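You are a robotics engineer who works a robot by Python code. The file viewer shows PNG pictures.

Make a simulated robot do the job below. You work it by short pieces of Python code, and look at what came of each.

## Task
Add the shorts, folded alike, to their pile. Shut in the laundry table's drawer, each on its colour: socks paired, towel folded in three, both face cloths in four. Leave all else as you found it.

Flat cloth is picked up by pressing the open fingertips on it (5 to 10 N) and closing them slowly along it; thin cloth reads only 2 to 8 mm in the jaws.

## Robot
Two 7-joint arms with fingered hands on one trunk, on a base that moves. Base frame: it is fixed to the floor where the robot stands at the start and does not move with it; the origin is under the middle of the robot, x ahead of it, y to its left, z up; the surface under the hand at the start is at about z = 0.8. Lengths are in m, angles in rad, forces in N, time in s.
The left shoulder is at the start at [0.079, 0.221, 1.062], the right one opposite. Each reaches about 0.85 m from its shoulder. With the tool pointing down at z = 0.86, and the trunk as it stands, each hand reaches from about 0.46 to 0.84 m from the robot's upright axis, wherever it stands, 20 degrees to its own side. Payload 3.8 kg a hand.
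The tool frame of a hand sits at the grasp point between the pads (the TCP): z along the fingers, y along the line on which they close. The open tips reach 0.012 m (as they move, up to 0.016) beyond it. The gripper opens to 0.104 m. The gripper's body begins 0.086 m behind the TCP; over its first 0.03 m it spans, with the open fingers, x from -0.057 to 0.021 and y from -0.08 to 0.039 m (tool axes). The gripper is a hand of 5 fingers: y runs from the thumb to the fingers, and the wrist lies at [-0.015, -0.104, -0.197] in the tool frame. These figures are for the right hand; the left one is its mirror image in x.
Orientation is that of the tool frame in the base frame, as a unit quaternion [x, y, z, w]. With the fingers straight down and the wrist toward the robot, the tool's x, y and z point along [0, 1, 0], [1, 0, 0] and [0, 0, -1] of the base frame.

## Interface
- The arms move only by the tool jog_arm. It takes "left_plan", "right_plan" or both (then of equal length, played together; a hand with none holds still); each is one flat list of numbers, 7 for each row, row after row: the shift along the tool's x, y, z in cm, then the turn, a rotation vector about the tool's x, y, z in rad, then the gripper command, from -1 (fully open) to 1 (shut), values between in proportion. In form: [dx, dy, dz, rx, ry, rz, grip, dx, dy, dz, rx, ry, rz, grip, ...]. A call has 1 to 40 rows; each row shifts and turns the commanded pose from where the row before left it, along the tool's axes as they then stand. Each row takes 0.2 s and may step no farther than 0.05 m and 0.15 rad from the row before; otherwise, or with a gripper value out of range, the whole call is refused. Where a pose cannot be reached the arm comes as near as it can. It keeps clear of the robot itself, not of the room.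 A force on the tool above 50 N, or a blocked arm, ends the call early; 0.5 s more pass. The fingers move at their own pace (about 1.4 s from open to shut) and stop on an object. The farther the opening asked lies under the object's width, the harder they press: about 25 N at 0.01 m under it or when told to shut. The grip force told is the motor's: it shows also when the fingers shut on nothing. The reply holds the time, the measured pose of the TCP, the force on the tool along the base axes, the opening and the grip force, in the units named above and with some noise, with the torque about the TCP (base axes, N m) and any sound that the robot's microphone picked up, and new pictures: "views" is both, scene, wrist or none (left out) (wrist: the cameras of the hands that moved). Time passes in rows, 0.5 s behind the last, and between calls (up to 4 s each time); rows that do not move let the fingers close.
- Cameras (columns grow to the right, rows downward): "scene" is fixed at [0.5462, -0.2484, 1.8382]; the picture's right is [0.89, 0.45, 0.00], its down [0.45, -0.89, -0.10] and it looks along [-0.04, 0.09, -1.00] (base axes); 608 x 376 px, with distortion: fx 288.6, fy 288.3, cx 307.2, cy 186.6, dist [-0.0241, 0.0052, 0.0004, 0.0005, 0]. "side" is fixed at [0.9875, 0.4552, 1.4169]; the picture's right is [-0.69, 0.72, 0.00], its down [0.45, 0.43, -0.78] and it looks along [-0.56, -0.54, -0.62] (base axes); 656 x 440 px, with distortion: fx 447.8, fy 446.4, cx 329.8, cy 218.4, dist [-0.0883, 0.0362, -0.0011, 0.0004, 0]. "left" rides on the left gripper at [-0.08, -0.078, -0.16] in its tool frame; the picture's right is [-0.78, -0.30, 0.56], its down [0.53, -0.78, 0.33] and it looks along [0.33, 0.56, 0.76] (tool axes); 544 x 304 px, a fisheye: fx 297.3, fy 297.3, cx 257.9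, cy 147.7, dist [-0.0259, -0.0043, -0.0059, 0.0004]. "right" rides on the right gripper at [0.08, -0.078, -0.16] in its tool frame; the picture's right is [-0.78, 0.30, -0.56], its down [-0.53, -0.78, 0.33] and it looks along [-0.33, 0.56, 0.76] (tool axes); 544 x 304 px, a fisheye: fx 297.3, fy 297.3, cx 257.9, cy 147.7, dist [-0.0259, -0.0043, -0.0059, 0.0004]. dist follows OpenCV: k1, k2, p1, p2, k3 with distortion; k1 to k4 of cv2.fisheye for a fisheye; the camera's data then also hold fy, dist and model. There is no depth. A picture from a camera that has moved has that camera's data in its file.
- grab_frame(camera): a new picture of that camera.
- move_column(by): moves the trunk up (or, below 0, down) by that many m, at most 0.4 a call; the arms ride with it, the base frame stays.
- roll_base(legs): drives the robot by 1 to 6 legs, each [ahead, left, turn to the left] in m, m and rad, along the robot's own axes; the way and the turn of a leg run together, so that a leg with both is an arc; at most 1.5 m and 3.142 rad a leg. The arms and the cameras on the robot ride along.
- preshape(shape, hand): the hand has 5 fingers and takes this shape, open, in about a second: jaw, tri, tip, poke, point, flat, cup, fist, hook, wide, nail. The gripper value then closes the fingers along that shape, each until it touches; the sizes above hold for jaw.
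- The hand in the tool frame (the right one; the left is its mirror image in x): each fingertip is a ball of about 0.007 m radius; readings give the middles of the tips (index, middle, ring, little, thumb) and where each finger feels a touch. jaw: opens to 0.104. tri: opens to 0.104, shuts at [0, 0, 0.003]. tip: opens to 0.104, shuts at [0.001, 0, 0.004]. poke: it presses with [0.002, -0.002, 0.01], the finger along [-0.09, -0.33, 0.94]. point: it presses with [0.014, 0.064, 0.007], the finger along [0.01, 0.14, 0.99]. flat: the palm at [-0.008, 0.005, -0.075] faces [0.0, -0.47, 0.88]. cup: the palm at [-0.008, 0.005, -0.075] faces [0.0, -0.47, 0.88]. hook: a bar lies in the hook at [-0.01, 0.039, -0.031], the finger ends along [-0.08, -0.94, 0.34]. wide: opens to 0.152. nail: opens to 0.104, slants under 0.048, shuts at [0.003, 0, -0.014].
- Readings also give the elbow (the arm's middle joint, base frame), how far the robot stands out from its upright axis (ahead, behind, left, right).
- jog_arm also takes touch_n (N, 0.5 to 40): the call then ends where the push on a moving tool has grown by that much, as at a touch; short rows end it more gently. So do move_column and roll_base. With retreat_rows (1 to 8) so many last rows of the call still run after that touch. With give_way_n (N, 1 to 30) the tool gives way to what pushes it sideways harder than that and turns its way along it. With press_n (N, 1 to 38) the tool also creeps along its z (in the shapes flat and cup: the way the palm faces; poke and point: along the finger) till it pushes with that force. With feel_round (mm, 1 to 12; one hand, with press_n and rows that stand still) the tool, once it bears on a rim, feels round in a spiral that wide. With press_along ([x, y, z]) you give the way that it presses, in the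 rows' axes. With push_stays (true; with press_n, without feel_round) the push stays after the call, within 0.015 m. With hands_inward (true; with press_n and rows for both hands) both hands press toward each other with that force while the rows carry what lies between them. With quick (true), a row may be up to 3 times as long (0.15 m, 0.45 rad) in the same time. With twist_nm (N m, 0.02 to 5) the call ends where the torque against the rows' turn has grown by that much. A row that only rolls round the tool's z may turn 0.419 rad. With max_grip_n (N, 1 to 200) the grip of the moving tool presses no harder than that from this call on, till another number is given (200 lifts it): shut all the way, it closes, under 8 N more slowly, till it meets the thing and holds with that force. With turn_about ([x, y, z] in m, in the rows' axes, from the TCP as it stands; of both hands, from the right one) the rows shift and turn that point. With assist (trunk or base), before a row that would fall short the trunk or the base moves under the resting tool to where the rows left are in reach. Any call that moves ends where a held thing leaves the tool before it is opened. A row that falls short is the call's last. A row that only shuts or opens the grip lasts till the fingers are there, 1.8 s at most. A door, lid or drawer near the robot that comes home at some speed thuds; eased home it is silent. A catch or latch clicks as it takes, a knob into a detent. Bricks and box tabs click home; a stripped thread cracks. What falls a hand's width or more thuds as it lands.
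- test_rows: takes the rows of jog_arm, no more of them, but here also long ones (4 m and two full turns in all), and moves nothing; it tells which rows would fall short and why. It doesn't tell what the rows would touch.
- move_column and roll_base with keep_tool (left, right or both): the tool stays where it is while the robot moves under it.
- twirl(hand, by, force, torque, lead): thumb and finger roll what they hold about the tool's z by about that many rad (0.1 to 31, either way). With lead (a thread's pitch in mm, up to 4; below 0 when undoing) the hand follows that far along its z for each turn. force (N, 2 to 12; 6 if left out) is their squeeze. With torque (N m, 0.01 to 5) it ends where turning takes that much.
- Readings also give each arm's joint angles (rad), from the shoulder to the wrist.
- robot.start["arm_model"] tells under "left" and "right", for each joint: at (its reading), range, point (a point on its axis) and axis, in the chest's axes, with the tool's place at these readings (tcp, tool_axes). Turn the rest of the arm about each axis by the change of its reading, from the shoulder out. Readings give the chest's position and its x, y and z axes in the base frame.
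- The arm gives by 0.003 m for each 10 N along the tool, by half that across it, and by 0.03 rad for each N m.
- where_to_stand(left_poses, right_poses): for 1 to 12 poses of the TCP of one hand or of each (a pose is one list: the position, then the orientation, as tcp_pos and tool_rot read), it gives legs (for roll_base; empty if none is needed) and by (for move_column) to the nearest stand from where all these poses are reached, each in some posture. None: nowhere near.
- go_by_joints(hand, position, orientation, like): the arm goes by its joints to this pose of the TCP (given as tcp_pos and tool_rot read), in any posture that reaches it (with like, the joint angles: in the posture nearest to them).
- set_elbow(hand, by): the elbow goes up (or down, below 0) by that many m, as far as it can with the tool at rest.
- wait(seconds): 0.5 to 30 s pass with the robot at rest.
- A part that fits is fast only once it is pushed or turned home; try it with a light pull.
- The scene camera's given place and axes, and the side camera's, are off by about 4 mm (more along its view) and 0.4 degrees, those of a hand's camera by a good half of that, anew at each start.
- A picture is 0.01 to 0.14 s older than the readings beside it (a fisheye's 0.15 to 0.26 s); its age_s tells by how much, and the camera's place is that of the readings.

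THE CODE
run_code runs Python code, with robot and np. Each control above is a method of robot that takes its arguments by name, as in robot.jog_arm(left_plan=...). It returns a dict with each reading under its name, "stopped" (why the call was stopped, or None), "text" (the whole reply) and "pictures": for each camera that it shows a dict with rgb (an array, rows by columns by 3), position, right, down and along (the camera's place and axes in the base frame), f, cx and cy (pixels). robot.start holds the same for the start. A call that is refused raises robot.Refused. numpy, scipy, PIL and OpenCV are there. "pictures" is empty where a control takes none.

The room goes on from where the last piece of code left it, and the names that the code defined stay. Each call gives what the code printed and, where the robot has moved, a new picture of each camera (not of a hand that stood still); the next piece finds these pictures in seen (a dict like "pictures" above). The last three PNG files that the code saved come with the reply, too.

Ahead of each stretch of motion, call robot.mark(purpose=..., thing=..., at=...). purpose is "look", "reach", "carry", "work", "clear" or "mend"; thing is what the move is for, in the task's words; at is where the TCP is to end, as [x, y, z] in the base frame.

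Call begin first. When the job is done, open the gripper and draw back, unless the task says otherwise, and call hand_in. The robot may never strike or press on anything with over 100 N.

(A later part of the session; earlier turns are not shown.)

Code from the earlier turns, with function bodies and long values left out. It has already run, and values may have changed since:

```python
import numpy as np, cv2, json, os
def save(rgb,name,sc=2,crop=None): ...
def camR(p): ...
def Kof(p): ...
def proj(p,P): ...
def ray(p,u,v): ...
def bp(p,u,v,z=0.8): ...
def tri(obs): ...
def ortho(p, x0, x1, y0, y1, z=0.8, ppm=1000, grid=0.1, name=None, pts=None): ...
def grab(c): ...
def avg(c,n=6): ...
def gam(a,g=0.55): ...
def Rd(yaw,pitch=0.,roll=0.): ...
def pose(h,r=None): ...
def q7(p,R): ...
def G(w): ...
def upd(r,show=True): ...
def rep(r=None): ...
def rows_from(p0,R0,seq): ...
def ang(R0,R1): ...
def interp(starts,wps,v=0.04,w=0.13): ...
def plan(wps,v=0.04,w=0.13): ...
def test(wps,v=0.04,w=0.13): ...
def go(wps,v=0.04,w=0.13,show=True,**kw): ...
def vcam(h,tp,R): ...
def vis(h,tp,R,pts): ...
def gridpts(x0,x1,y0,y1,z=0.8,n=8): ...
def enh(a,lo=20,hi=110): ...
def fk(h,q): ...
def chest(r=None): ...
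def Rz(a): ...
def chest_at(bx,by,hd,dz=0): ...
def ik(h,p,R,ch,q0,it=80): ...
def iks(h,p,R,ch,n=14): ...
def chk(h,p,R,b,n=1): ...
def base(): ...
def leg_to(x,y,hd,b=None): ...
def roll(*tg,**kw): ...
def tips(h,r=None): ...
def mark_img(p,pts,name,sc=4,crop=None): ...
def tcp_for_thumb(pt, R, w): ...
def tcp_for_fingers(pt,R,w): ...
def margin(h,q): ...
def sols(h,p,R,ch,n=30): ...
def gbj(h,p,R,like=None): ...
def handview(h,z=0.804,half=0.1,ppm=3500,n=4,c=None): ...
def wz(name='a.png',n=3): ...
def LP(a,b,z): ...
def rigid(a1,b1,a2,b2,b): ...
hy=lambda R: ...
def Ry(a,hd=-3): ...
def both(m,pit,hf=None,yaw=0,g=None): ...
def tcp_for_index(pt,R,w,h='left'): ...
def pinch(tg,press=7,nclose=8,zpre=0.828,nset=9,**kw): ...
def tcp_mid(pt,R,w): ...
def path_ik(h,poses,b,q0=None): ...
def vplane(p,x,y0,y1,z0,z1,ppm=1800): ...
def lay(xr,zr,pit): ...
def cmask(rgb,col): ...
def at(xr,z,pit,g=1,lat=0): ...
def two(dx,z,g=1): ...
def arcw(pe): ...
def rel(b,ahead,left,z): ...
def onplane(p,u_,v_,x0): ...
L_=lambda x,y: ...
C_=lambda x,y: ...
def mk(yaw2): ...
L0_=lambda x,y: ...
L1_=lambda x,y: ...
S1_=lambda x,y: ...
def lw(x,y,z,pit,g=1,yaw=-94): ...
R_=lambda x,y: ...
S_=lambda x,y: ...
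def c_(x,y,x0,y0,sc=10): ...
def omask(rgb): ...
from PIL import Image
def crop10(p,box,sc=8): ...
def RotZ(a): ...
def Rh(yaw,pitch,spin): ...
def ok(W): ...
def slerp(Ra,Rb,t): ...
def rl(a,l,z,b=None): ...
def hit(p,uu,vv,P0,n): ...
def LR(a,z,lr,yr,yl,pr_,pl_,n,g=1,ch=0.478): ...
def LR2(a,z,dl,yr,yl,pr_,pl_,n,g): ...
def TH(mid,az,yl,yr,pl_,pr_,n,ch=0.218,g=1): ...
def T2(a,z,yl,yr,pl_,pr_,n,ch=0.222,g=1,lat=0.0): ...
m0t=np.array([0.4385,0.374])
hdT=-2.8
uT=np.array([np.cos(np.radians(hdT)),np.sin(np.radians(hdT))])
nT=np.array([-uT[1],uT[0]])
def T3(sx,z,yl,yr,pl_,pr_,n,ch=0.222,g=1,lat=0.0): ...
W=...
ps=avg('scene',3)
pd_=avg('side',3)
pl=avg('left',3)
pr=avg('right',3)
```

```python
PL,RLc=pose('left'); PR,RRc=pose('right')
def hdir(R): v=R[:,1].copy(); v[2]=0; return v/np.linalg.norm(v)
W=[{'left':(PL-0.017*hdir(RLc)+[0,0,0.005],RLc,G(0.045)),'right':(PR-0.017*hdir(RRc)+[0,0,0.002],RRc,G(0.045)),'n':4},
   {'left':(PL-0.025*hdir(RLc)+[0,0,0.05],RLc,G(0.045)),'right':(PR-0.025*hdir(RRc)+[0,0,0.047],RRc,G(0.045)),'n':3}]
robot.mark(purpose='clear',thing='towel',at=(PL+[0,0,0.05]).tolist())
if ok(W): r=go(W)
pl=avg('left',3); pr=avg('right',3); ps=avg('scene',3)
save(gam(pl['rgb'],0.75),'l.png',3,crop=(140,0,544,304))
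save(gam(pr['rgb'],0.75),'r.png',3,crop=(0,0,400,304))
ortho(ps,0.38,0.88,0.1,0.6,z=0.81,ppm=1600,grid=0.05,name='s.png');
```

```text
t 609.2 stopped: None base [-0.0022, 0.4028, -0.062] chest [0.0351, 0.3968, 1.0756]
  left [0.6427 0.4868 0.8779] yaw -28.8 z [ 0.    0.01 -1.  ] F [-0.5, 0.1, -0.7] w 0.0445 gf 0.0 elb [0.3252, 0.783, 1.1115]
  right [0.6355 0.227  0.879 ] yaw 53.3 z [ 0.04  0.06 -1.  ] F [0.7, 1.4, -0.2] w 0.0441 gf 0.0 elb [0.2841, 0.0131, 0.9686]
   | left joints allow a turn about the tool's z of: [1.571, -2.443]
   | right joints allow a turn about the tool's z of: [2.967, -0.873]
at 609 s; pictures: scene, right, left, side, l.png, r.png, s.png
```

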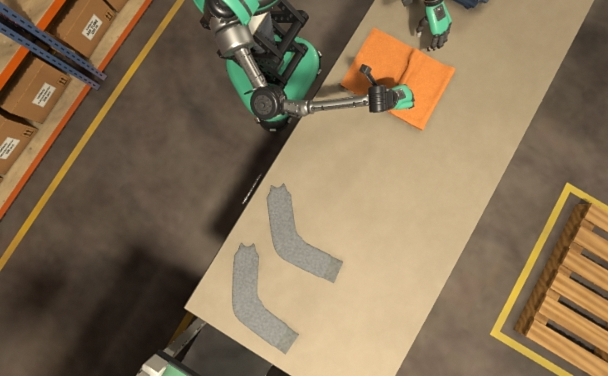

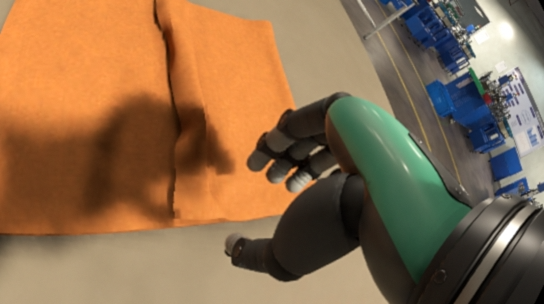

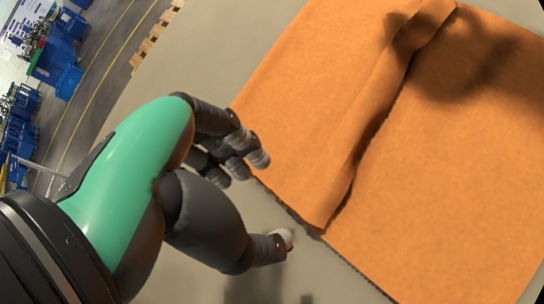

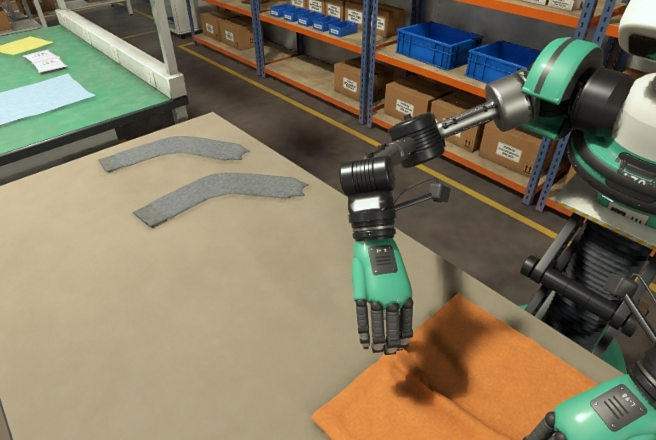

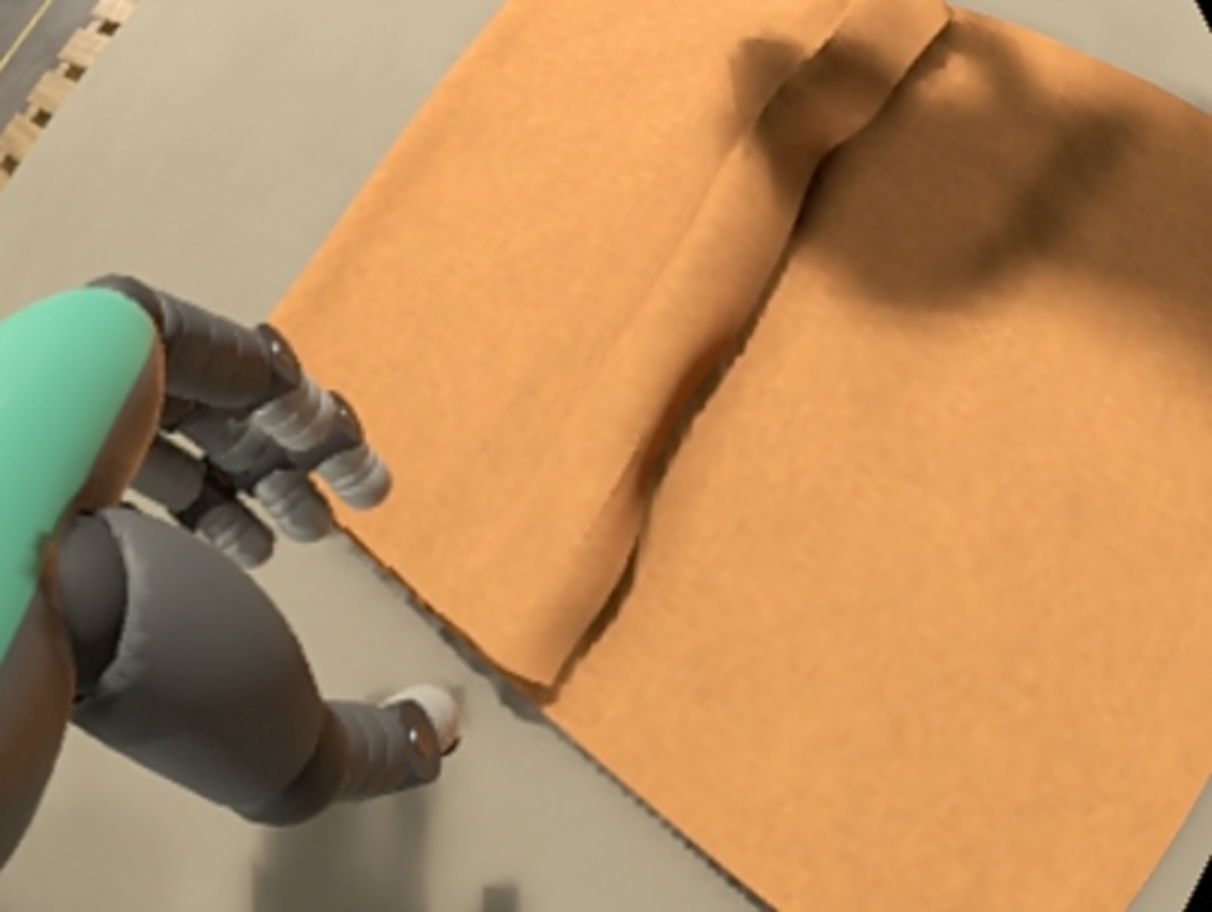

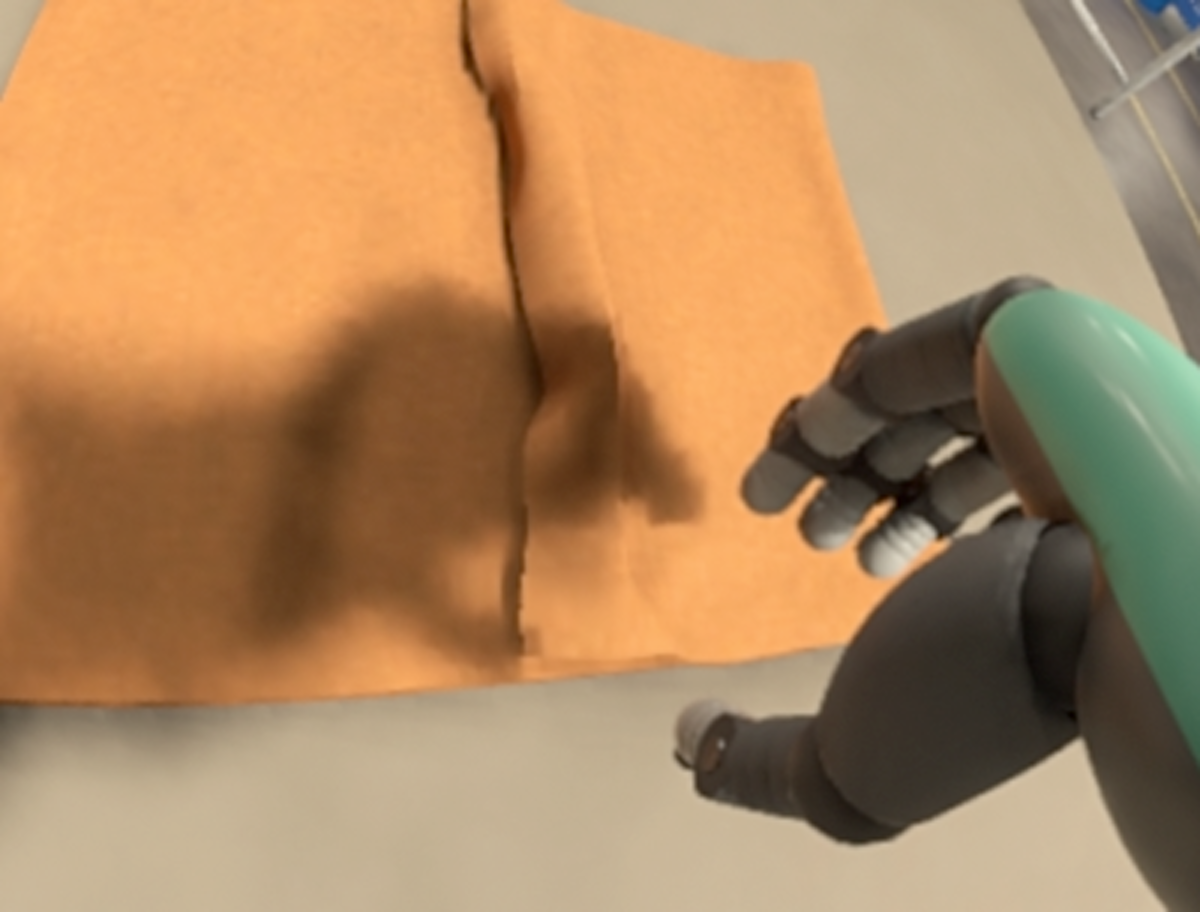

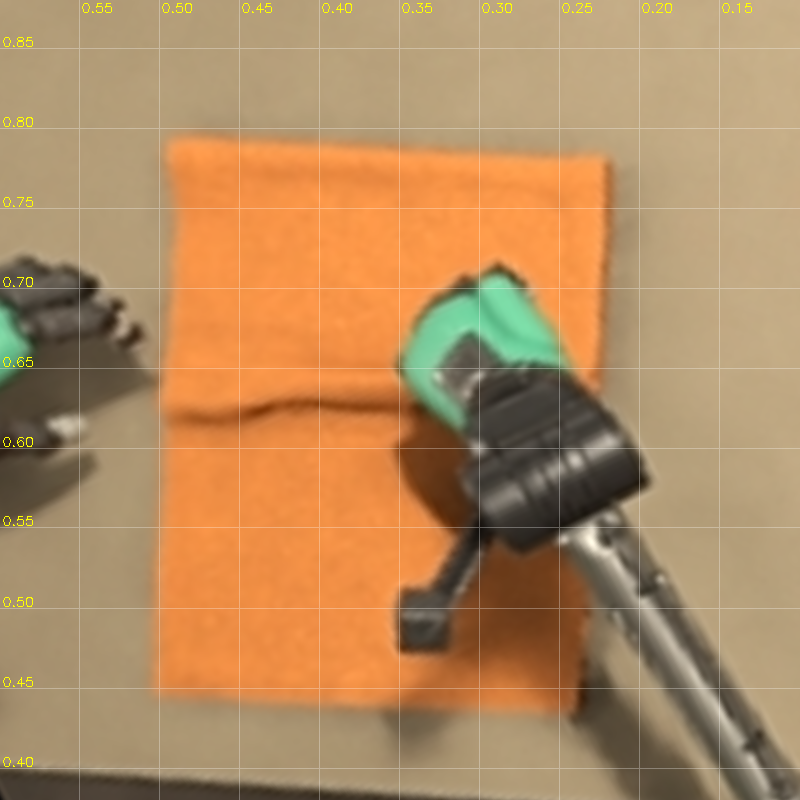

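```python
Al=np.array([0.446,0.507]); Br=np.array([0.434,0.240])
RLp=Rd(hdT-18,6); RRp=Rd(hdT+18,6); w=0.04
def tg2():
    return tcp_for_thumb(np.r_[Al-0.010*uT-0.022*nT,0.8],RLp,w), tcp_for_thumb(np.r_[Br-0.010*uT+0.022*nT,0.8],RRp,w)
tl,tr=tg2(); print(tl,tr)
W=[{'left':(np.r_[tl[0]+0.08,tl[1],0.88],Rd(hdT-22,4),G(w)),'right':(np.r_[tr[0]+0.08,tr[1]-0.01,0.88],Rd(hdT+34,5),G(w)),'n':4},
   {'left':(np.r_[tl[:2],0.85],RLp,G(w)),'right':(np.r_[tr[:2],0.85],RRp,G(w)),'n':4}]
if ok(W+[{'left':(np.r_[tl[:2],0.81],RLp,G(w)),'right':(np.r_[tr[:2],0.81],RRp,G(w)),'n':3},T3(0.04,0.87,-18,18,4,4,3,0.21),T3(0.10,0.93,-18,18,0,0,3,0.21)]):
    robot.mark(purpose='reach',thing='towel (near corners)',at=np.r_[tl[:2],0.81].tolist())
    r=go(W)
    pl=avg('left',3); pr=avg('right',3)
    ortho(pl,0.39,0.55,0.40,0.58,z=0.804,ppm=4500,grid=0.02,name='l.png',pts=[np.r_[Al,0.804]])
    ortho(pr,0.39,0.55,0.18,0.36,z=0.804,ppm=4500,grid=0.02,name='r.png',pts=[np.r_[Br,0.804]])
    ps=avg('scene',3); ortho(ps,0.38,0.88,0.1,0.6,z=0.81,ppm=1600,grid=0.05,name='s.png');
```

```text
[0.4605 0.4758 0.8029] [0.4515 0.2696 0.8029]
t 611.4 stopped: None base [-0.0022, 0.4028, -0.062] chest [0.0361, 0.3968, 1.0742]
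  left [0.4598 0.4766 0.8494] yaw -20.5 z [ 0.1  -0.04 -0.99] F [0.2, 0.0, -0.3] w 0.0408 gf 0.1 elb [0.2667, 0.8455, 1.0952]
  right [0.4528 0.273  0.8494] yaw 15.0 z [ 0.1   0.03 -0.99] F [0.0, 0.0, -0.5] w 0.0403 gf 0.0 elb [0.1923, -0.0544, 0.9383]
   | left joints allow a turn about the tool's z of: [4.014, -1.745]
   | right joints allow a turn about the tool's z of: [0.698, -4.014]
at 611 s; pictures: scene, right, left, side, l.png, r.png, s.png
```

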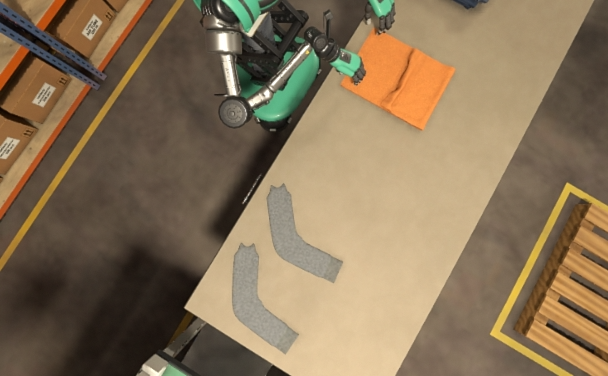

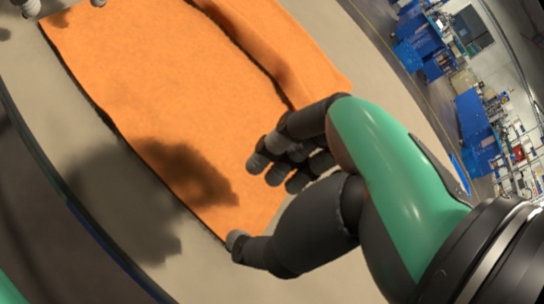

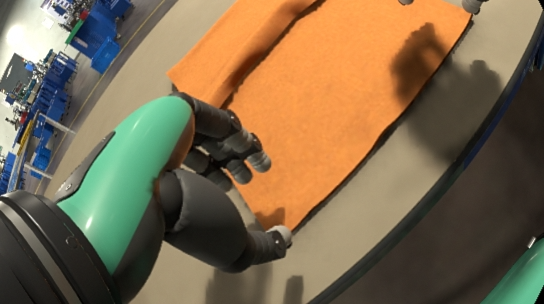

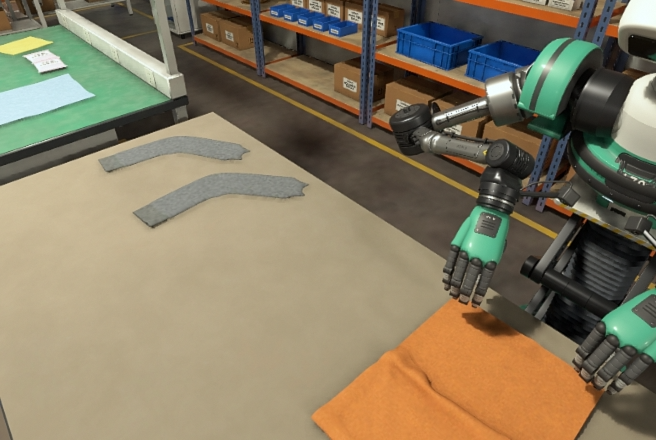

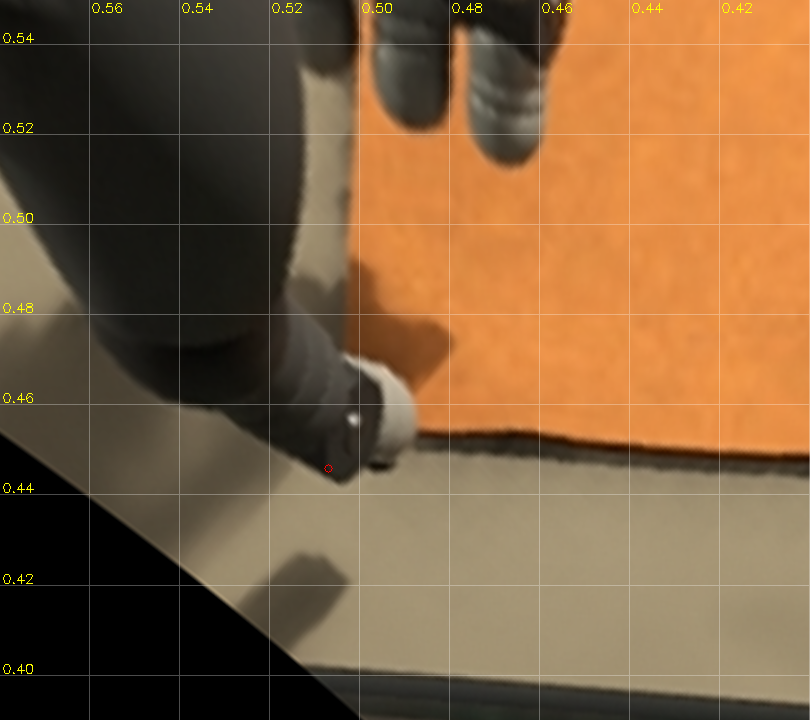

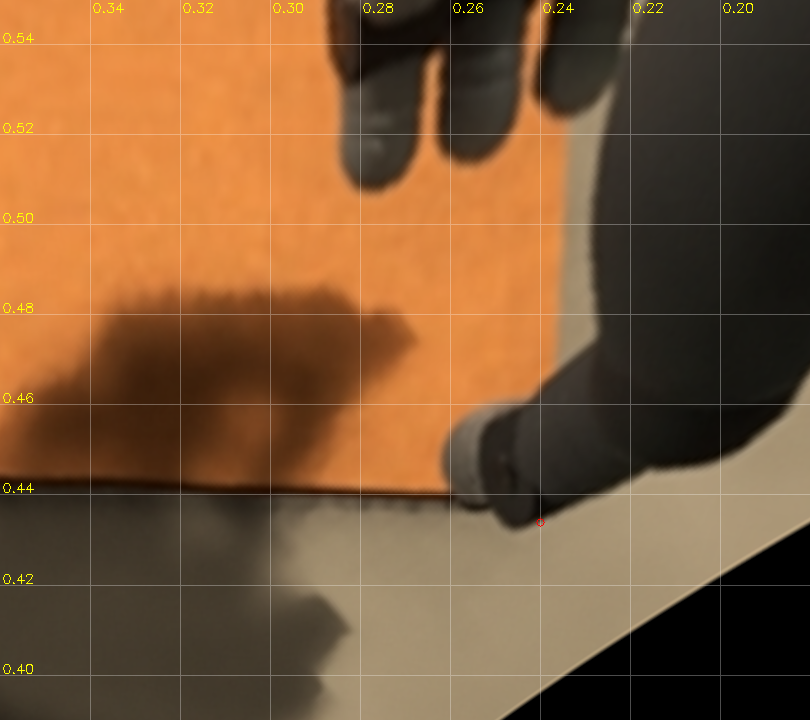

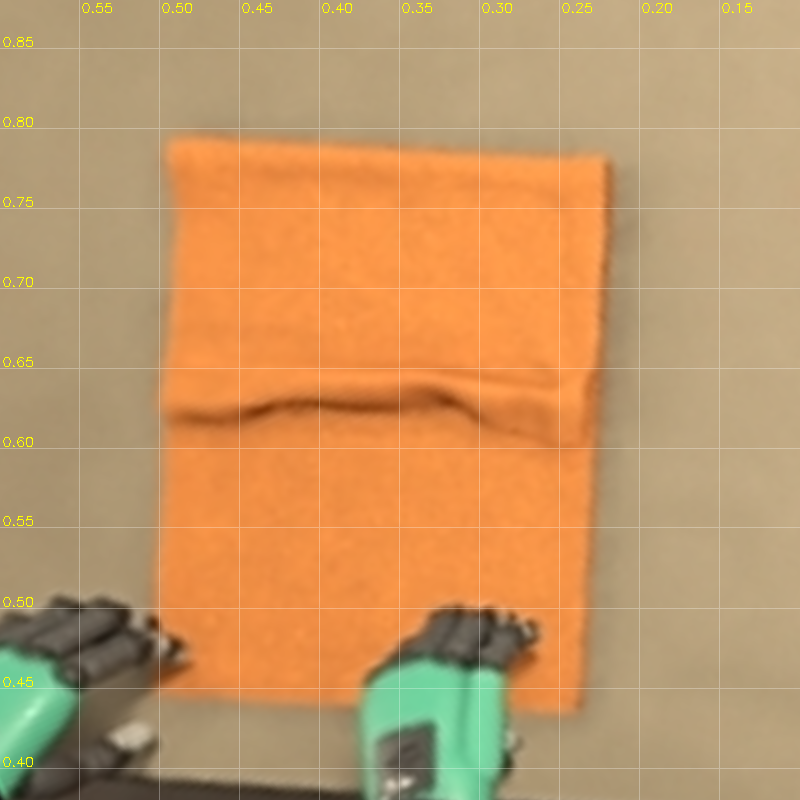

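```python
Al=np.array([0.453,0.505]); Br=np.array([0.439,0.239]); m0t=(Al+Br)/2
tl,tr=tg2()
r=pinch({'left':(tl[:2],RLp,0.006),'right':(tr[:2],RRp,0.006)},press=7,nclose=7,zpre=0.821,nset=6,max_grip_n=15)
PL,_=pose('left'); PR,_=pose('right'); print('chord',np.linalg.norm(PL-PR),'s',((PL+PR)[:2]/2-m0t)@uT,'lat',((PL+PR)[:2]/2-m0t)@nT)
pl=avg('left',2); pr=avg('right',2)
W_=Image.new('RGB',(1600,800))
W_.paste(crop10(pl,(180,110,340,270),5),(0,0)); W_.paste(crop10(pr,(170,110,330,270),5),(800,0)); W_.save('a.png')
```

```text
pressed {'left': (array([0.4668, 0.4727, 0.8153]), [-0.8, 1.0, 6.0], [0.06, 0.22, 0.0]), 'right': (array([0.4579, 0.2685, 0.8148]), [0.8, -0.5, 8.6], [-0.06, 0.24, 0.05])} None
t 618.4 stopped: None base [-0.0022, 0.4028, -0.062] chest [0.0346, 0.3972, 1.0745]
  left [0.4741 0.4702 0.8129] yaw -21.3 z [ 0.11 -0.04 -0.99] F [0.1, -0.6, 8.4] w 0.0082 gf 15.3 elb [0.2804, 0.8383, 1.0801]
  right [0.4629 0.2723 0.8122] yaw 15.5 z [ 0.1   0.03 -0.99] F [-0.7, 1.3, 6.8] w 0.0121 gf 14.7 elb [0.1825, -0.0512, 0.9278]
   | left joints allow a turn about the tool's z of: [0.698, -1.92]
   | right joints allow a turn about the tool's z of: [0.873, -3.84]
chord 0.19821791039156883 s 0.022509775417528997 lat 0.00035001521739519523
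at 618 s; pictures: scene, right, left, side, a.png
```

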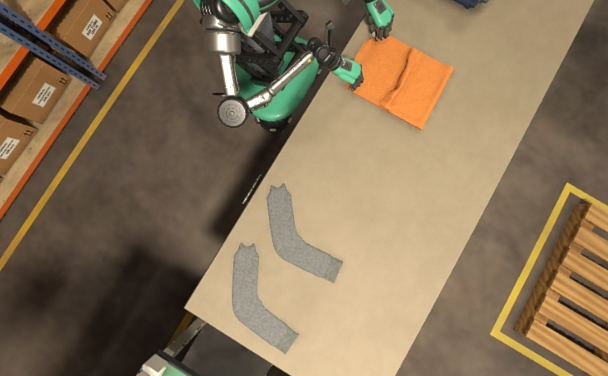

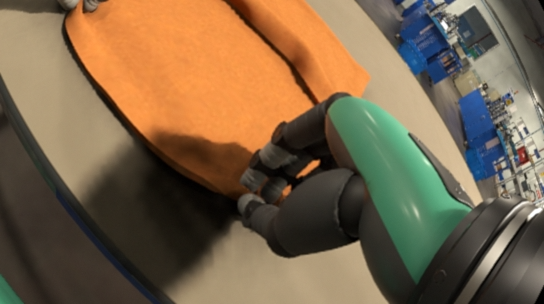

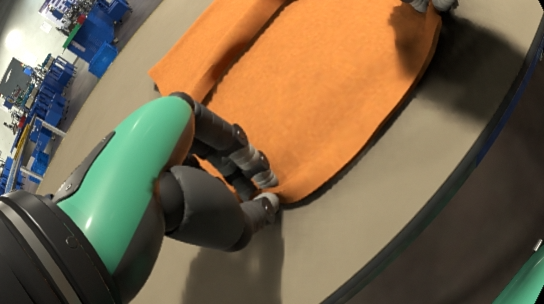

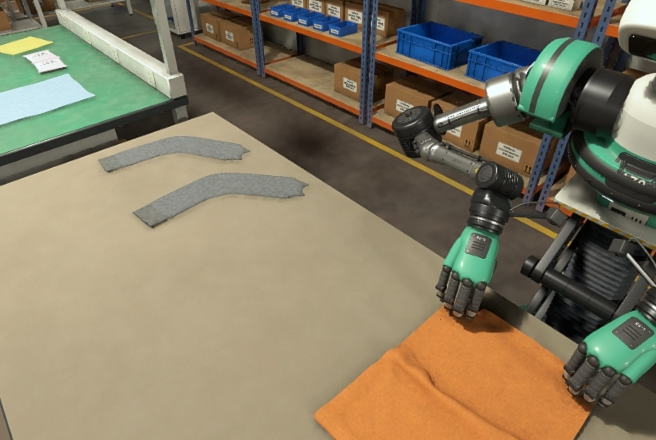

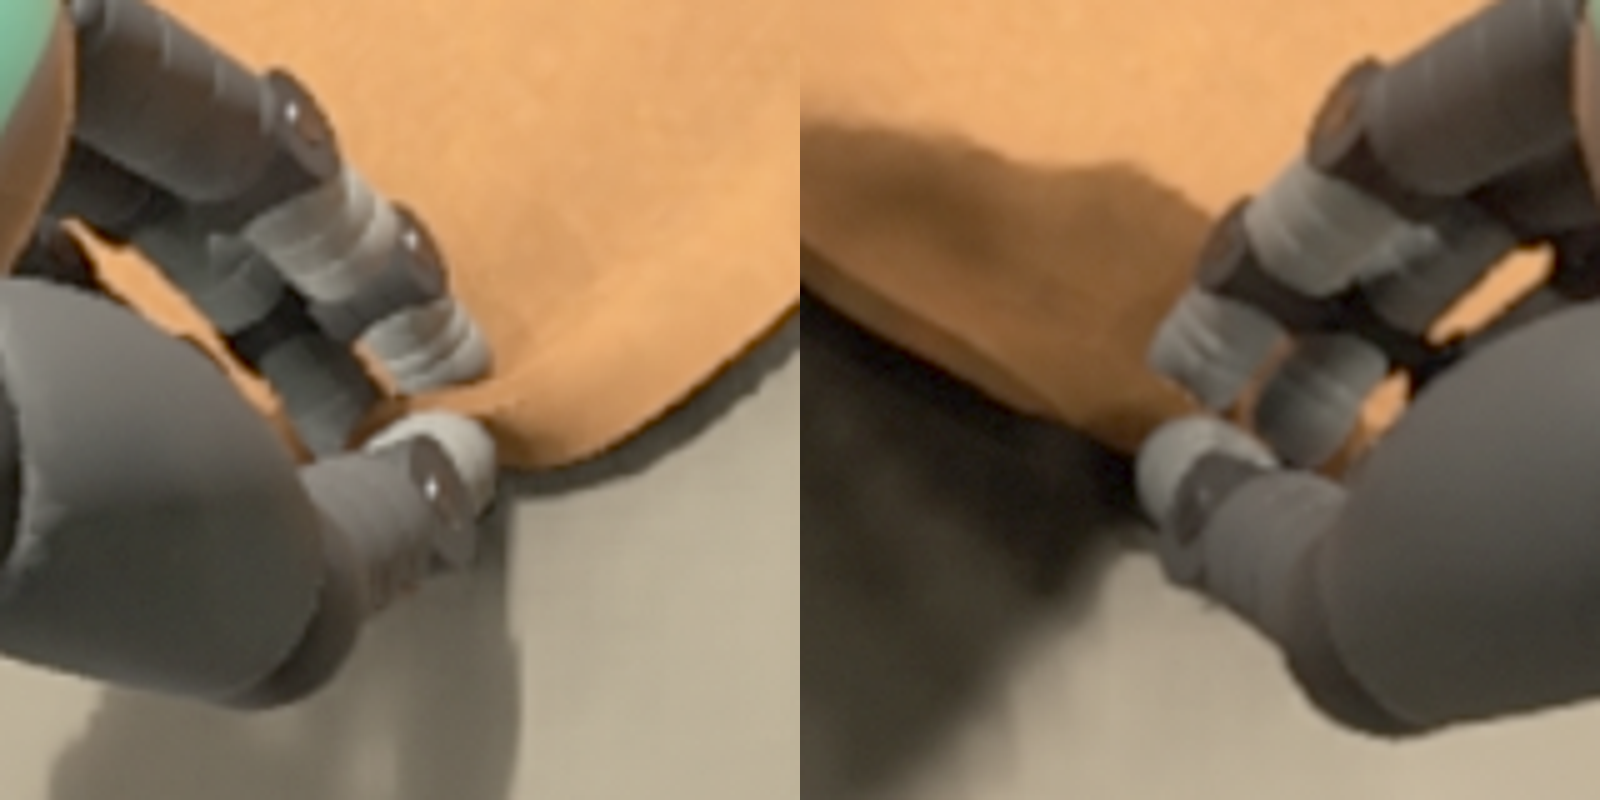

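```python
W=[T3(0.030,0.845,-18,18,4,4,3,0.2),T3(0.052,0.88,-18,18,0,0,2,0.202),T3(0.085,0.905,-18,18,-5,-5,2,0.203)]
if ok(W):
    robot.mark(purpose='work',thing='towel (second fold)',at=np.r_[m0t+uT*0.285,0.845].tolist())
    r=go(W,max_grip_n=15)
pl=avg('left',2); pr=avg('right',2)
W_=Image.new('RGB',(1600,800))
W_.paste(crop10(pl,(180,110,340,270),5),(0,0)); W_.paste(crop10(pr,(170,110,330,270),5),(800,0)); W_.save('a.png')
ps=avg('scene',3); ortho(ps,0.38,0.88,0.1,0.6,z=0.81,ppm=1600,grid=0.05,name='s.png');
```

```text
t 621.0 stopped: None base [-0.0022, 0.4028, -0.062] chest [0.0345, 0.3959, 1.0789]
  left [0.5366 0.4674 0.9001] yaw -20.4 z [-0.09  0.04 -1.  ] F [0.7, 0.4, 0.7] w 0.0055 gf 15.0 elb [0.3066, 0.8016, 1.1228]
  right [0.5305 0.2694 0.9012] yaw 15.0 z [-0.08 -0.03 -1.  ] F [0.8, 0.3, 0.0] w 0.0089 gf 15.1 elb [0.2682, -0.0028, 0.9621]
   | left joints allow a turn about the tool's z of: [3.142, -2.618]
   | right joints allow a turn about the tool's z of: [2.793, -2.967]
at 621 s; pictures: scene, right, left, side, a.png, s.png
```

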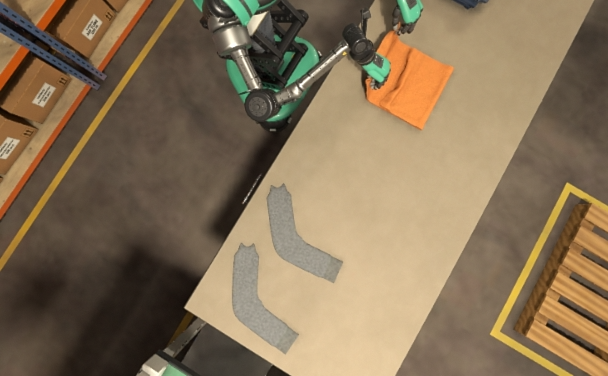

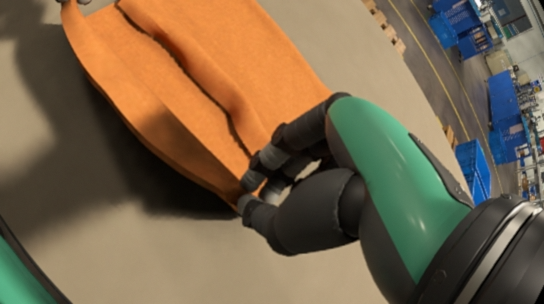

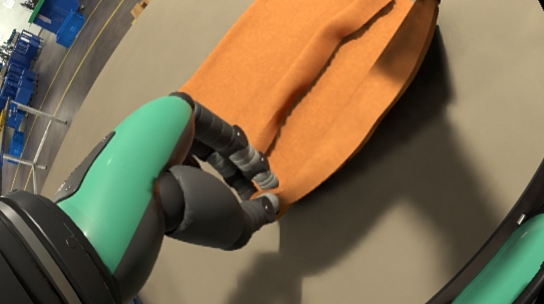

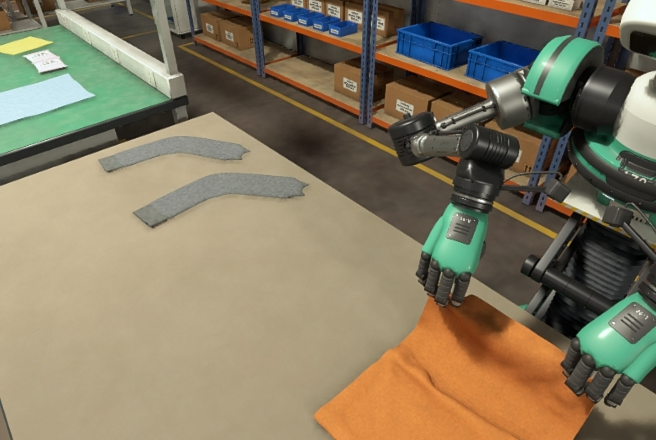

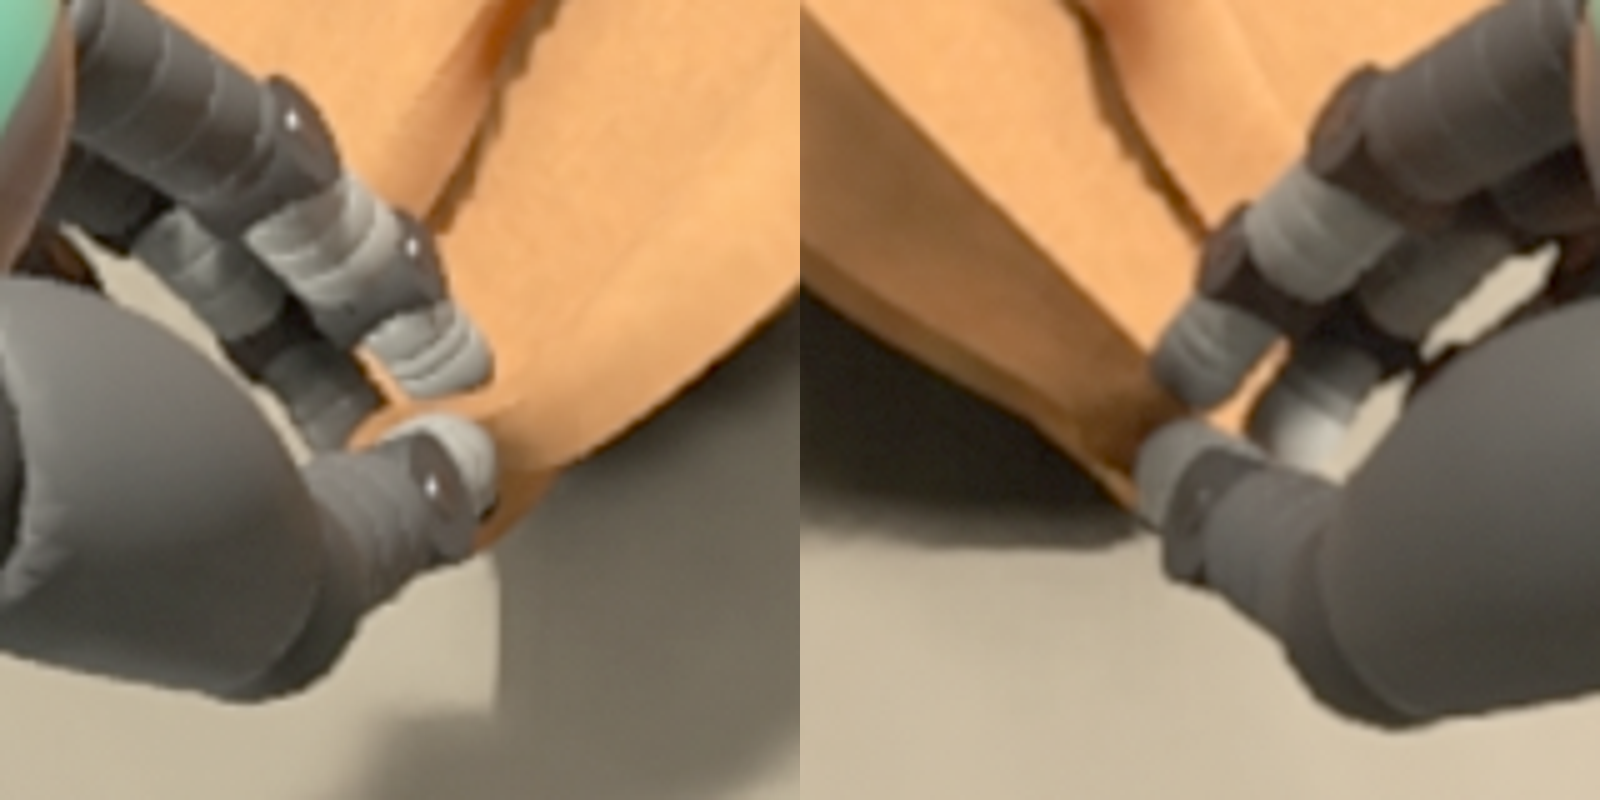

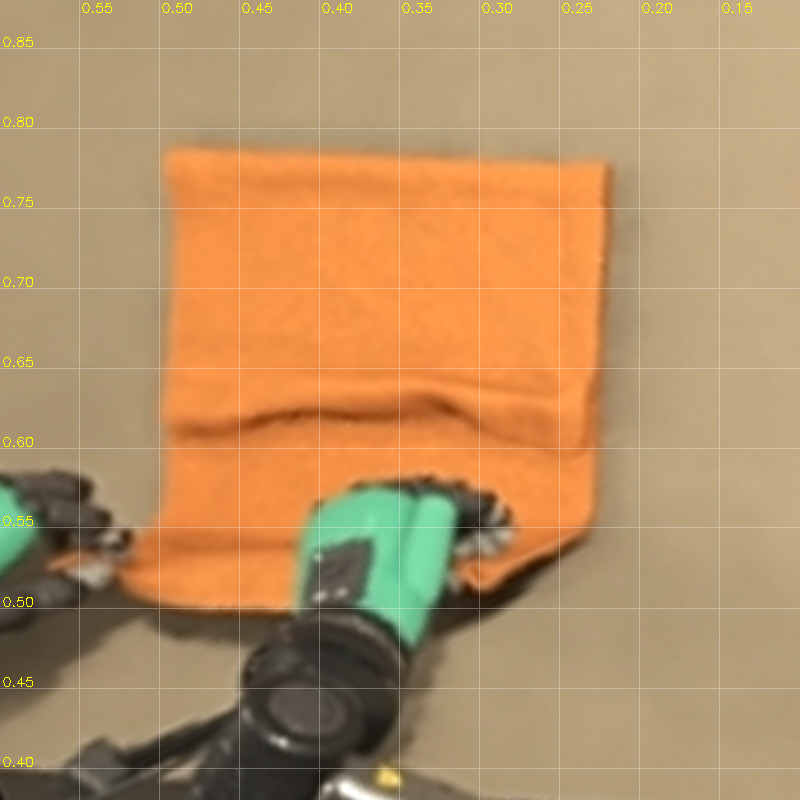

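```python
hdT=-1.9; uT=np.array([np.cos(np.radians(hdT)),np.sin(np.radians(hdT))]); nT=np.array([-uT[1],uT[0]]); m0t=np.array([0.440,0.3715])
r=roll((0.135,0.396,-3))
b=base(); bT=(b[0],b[1],np.degrees(b[2]))
W=[T3(0.262,0.885,-18,18,-16,-16,3,0.203),T3(0.285,0.862,-18,18,-26,-26,3,0.203),T3(0.293,0.846,-18,18,-32,-32,3,0.203)]
if ok(W): r=go(W,max_grip_n=15)
pl=avg('left',2); pr=avg('right',2)
save(gam(pl['rgb'],0.75),'l.png',3,crop=(140,0,544,304))
save(gam(pr['rgb'],0.75),'r.png',3,crop=(0,0,400,304))
ps=avg('scene',3); ortho(ps,0.45,0.88,0.1,0.6,z=0.815,ppm=1600,grid=0.05,name='s.png');
```

```text
t 623.2 stopped: None base [0.1361, 0.3914, -0.058] chest [0.1725, 0.3895, 1.0787]
  left [0.6725 0.465  0.9014] yaw -19.9 z [-0.09  0.04 -1.  ] F [0.6, -1.2, -0.3] w 0.0055 gf 15.1 elb [0.4449, 0.7969, 1.1283]
  right [0.6697 0.2644 0.9018] yaw 15.5 z [-0.08 -0.02 -1.  ] F [-0.8, 0.9, 0.5] w 0.0089 gf 14.9 elb [0.4118, -0.0041, 0.9601]
t 625.4 stopped: None base [0.136, 0.3914, -0.058] chest [0.1772, 0.39, 1.0715]
  left [0.7373 0.4619 0.8428] yaw -20.0 z [-0.5   0.18 -0.85] F [0.1, -1.3, 0.3] w 0.0054 gf 15.0 elb [0.5098, 0.6844, 1.0929]
  right [0.7297 0.2621 0.8464] yaw 16.1 z [-0.51 -0.14 -0.85] F [-0.1, 1.1, -0.3] w 0.0077 gf 14.5 elb [0.4768, 0.0895, 0.9866]
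   | left joints allow a turn about the tool's z of: [1.047, -1.396]
   | right joints allow a turn about the tool's z of: [1.396, -0.873]
at 626 s; pictures: scene, right, left, side, l.png, r.png, s.png
```

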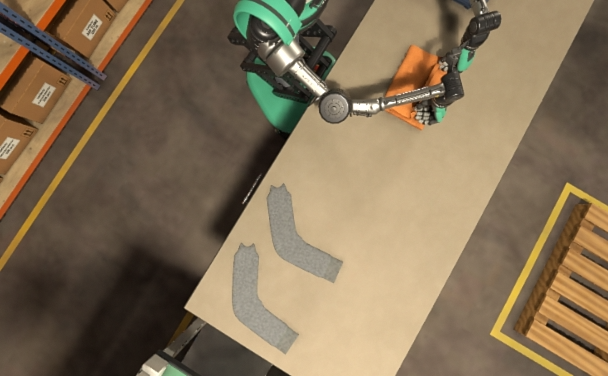

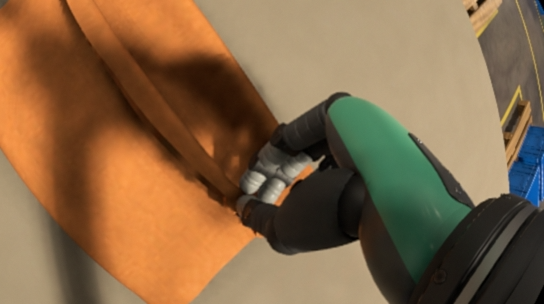

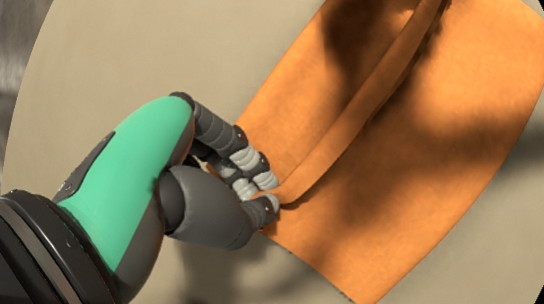

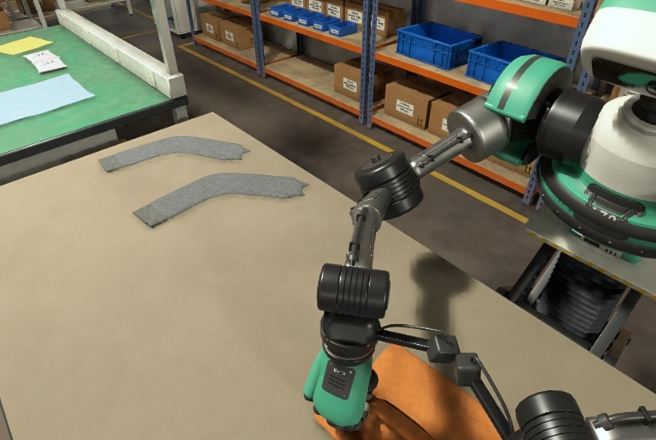

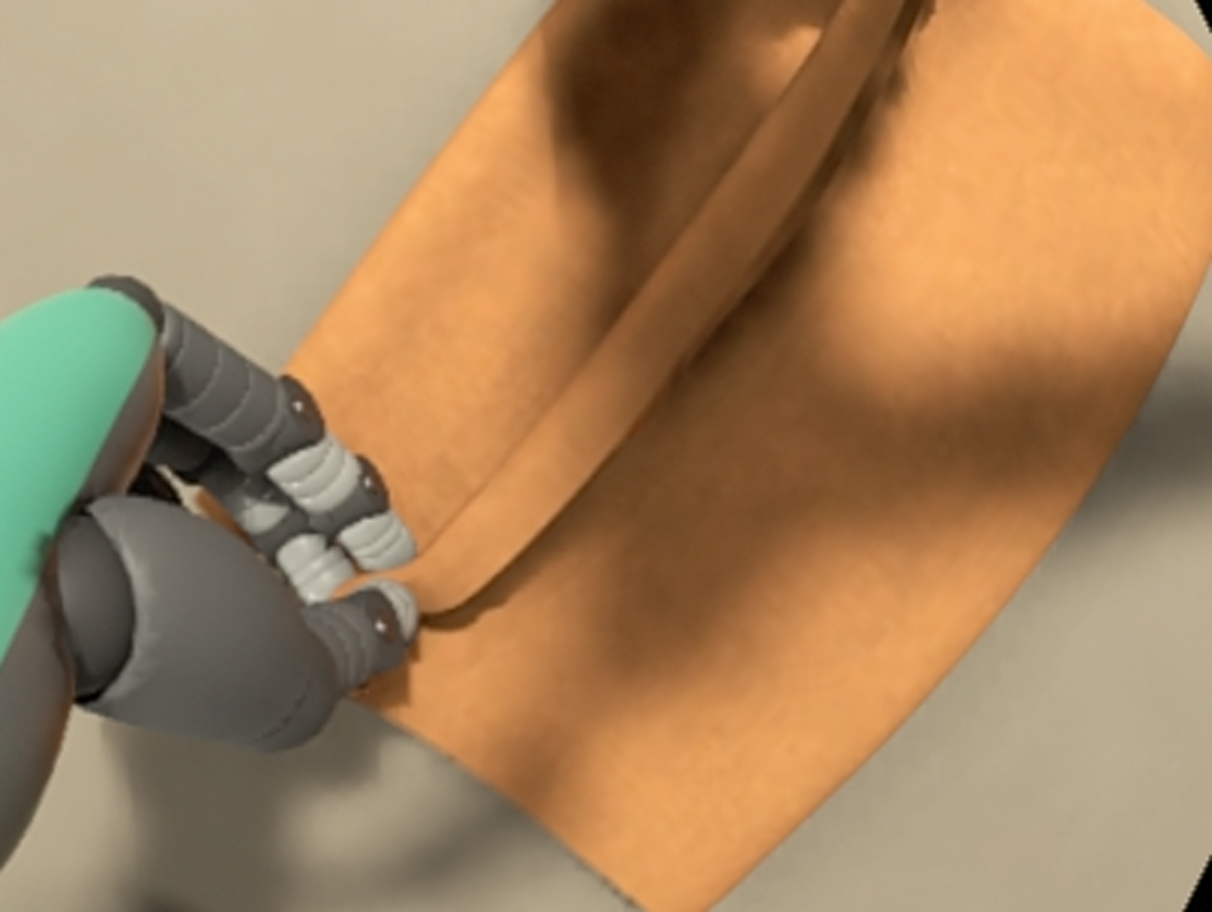

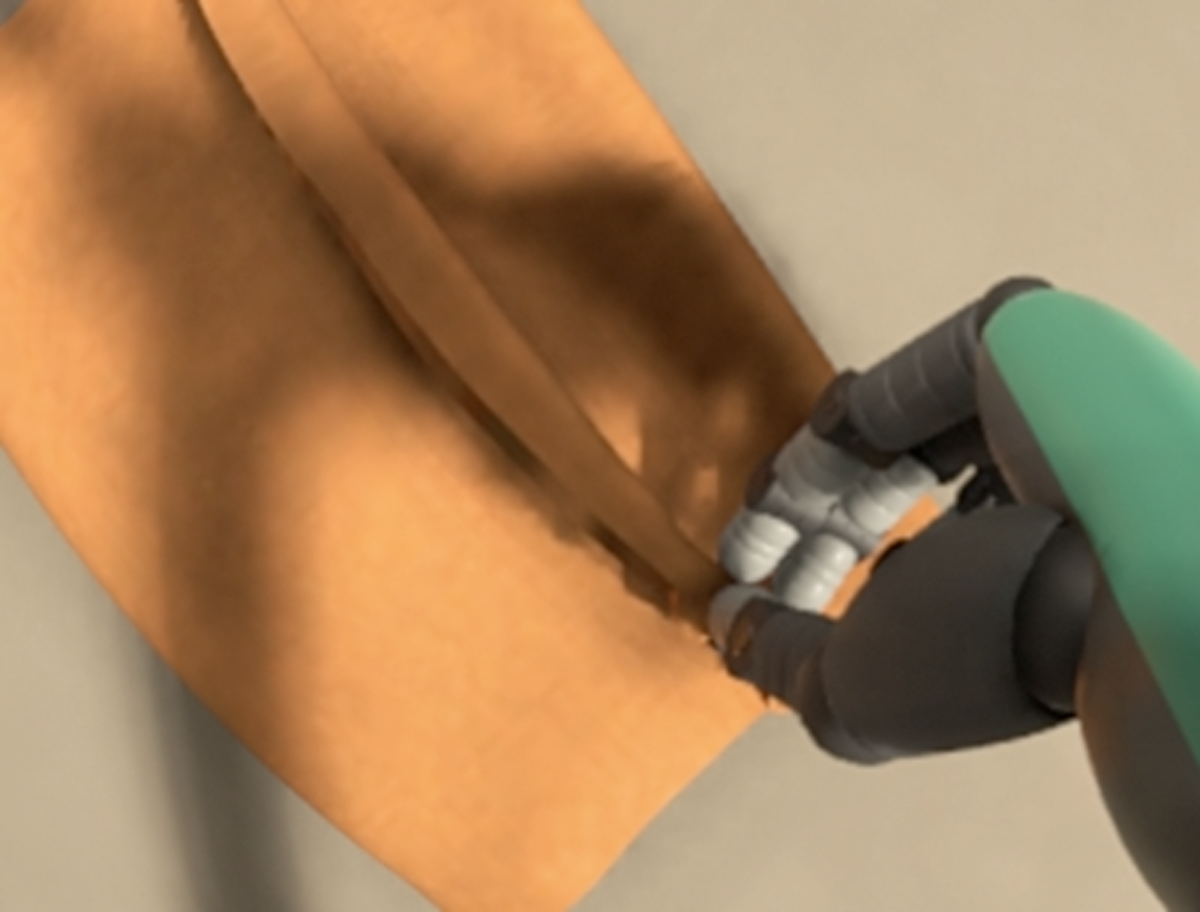

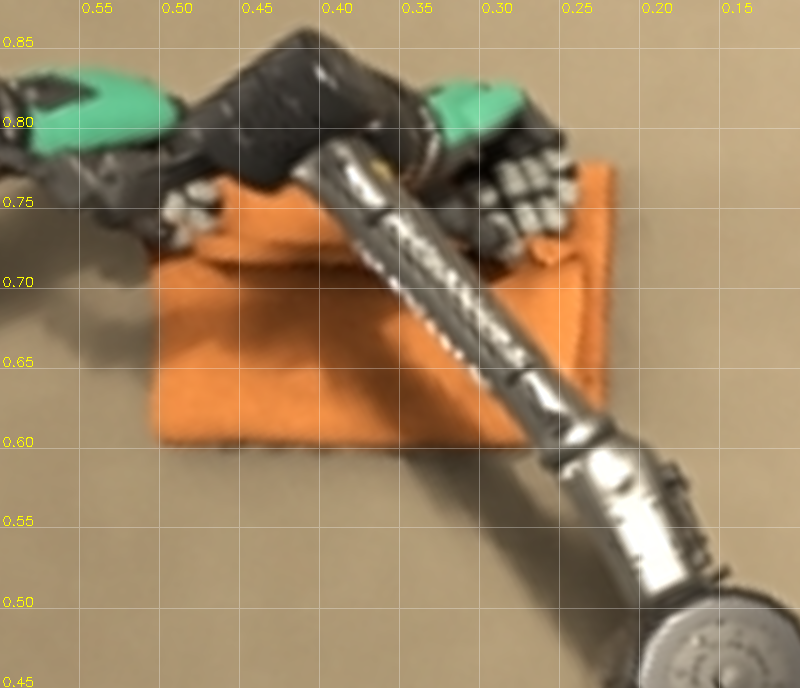

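```python
W=[T3(0.297,0.843,-18,18,-30,-30,1,0.203,1,-0.005),T3(0.310,0.840,-16,16,-20,-20,3,0.203,G(0.025),-0.005),T3(0.337,0.833,-14,14,-5,-5,3,0.203,G(0.03),-0.005),T3(0.372,0.835,-14,14,3,3,3,0.203,G(0.03),-0.005),T3(0.385,0.885,-14,14,8,8,3,0.21,G(0.03),-0.005)]
robot.mark(purpose='clear',thing='towel',at=np.r_[m0t+uT*0.385,0.885].tolist())
if ok(W): r=go(W)
pl=avg('left',2); pr=avg('right',2); pd_=avg('side',2)
save(gam(pl['rgb'],0.75),'l.png',3,crop=(140,0,544,304))
save(gam(pr['rgb'],0.75),'r.png',3,crop=(0,0,400,304))
ps=avg('scene',3); ortho(ps,0.45,0.88,0.1,0.6,z=0.815,ppm=1600,grid=0.05,name='s.png');
```

```text
t 628.5 stopped: None base [0.136, 0.3914, -0.058] chest [0.1767, 0.3898, 1.071]
  left [0.8285 0.4599 0.886 ] yaw -15.9 z [ 0.13 -0.04 -0.99] F [0.2, -0.4, -0.3] w 0.0292 gf 0.1 elb [0.4837, 0.7458, 1.1039]
  right [0.822  0.2469 0.8841] yaw 12.3 z [ 0.13  0.02 -0.99] F [0.4, -0.5, 1.1] w 0.0291 gf 0.0 elb [0.4398, 0.0289, 0.9565]
   | left joints allow a turn about the tool's z of: [1.571, -1.92]
   | right joints allow a turn about the tool's z of: [1.92, -1.396]
at 629 s; pictures: scene, right, left, side, l.png, r.png, s.png
```

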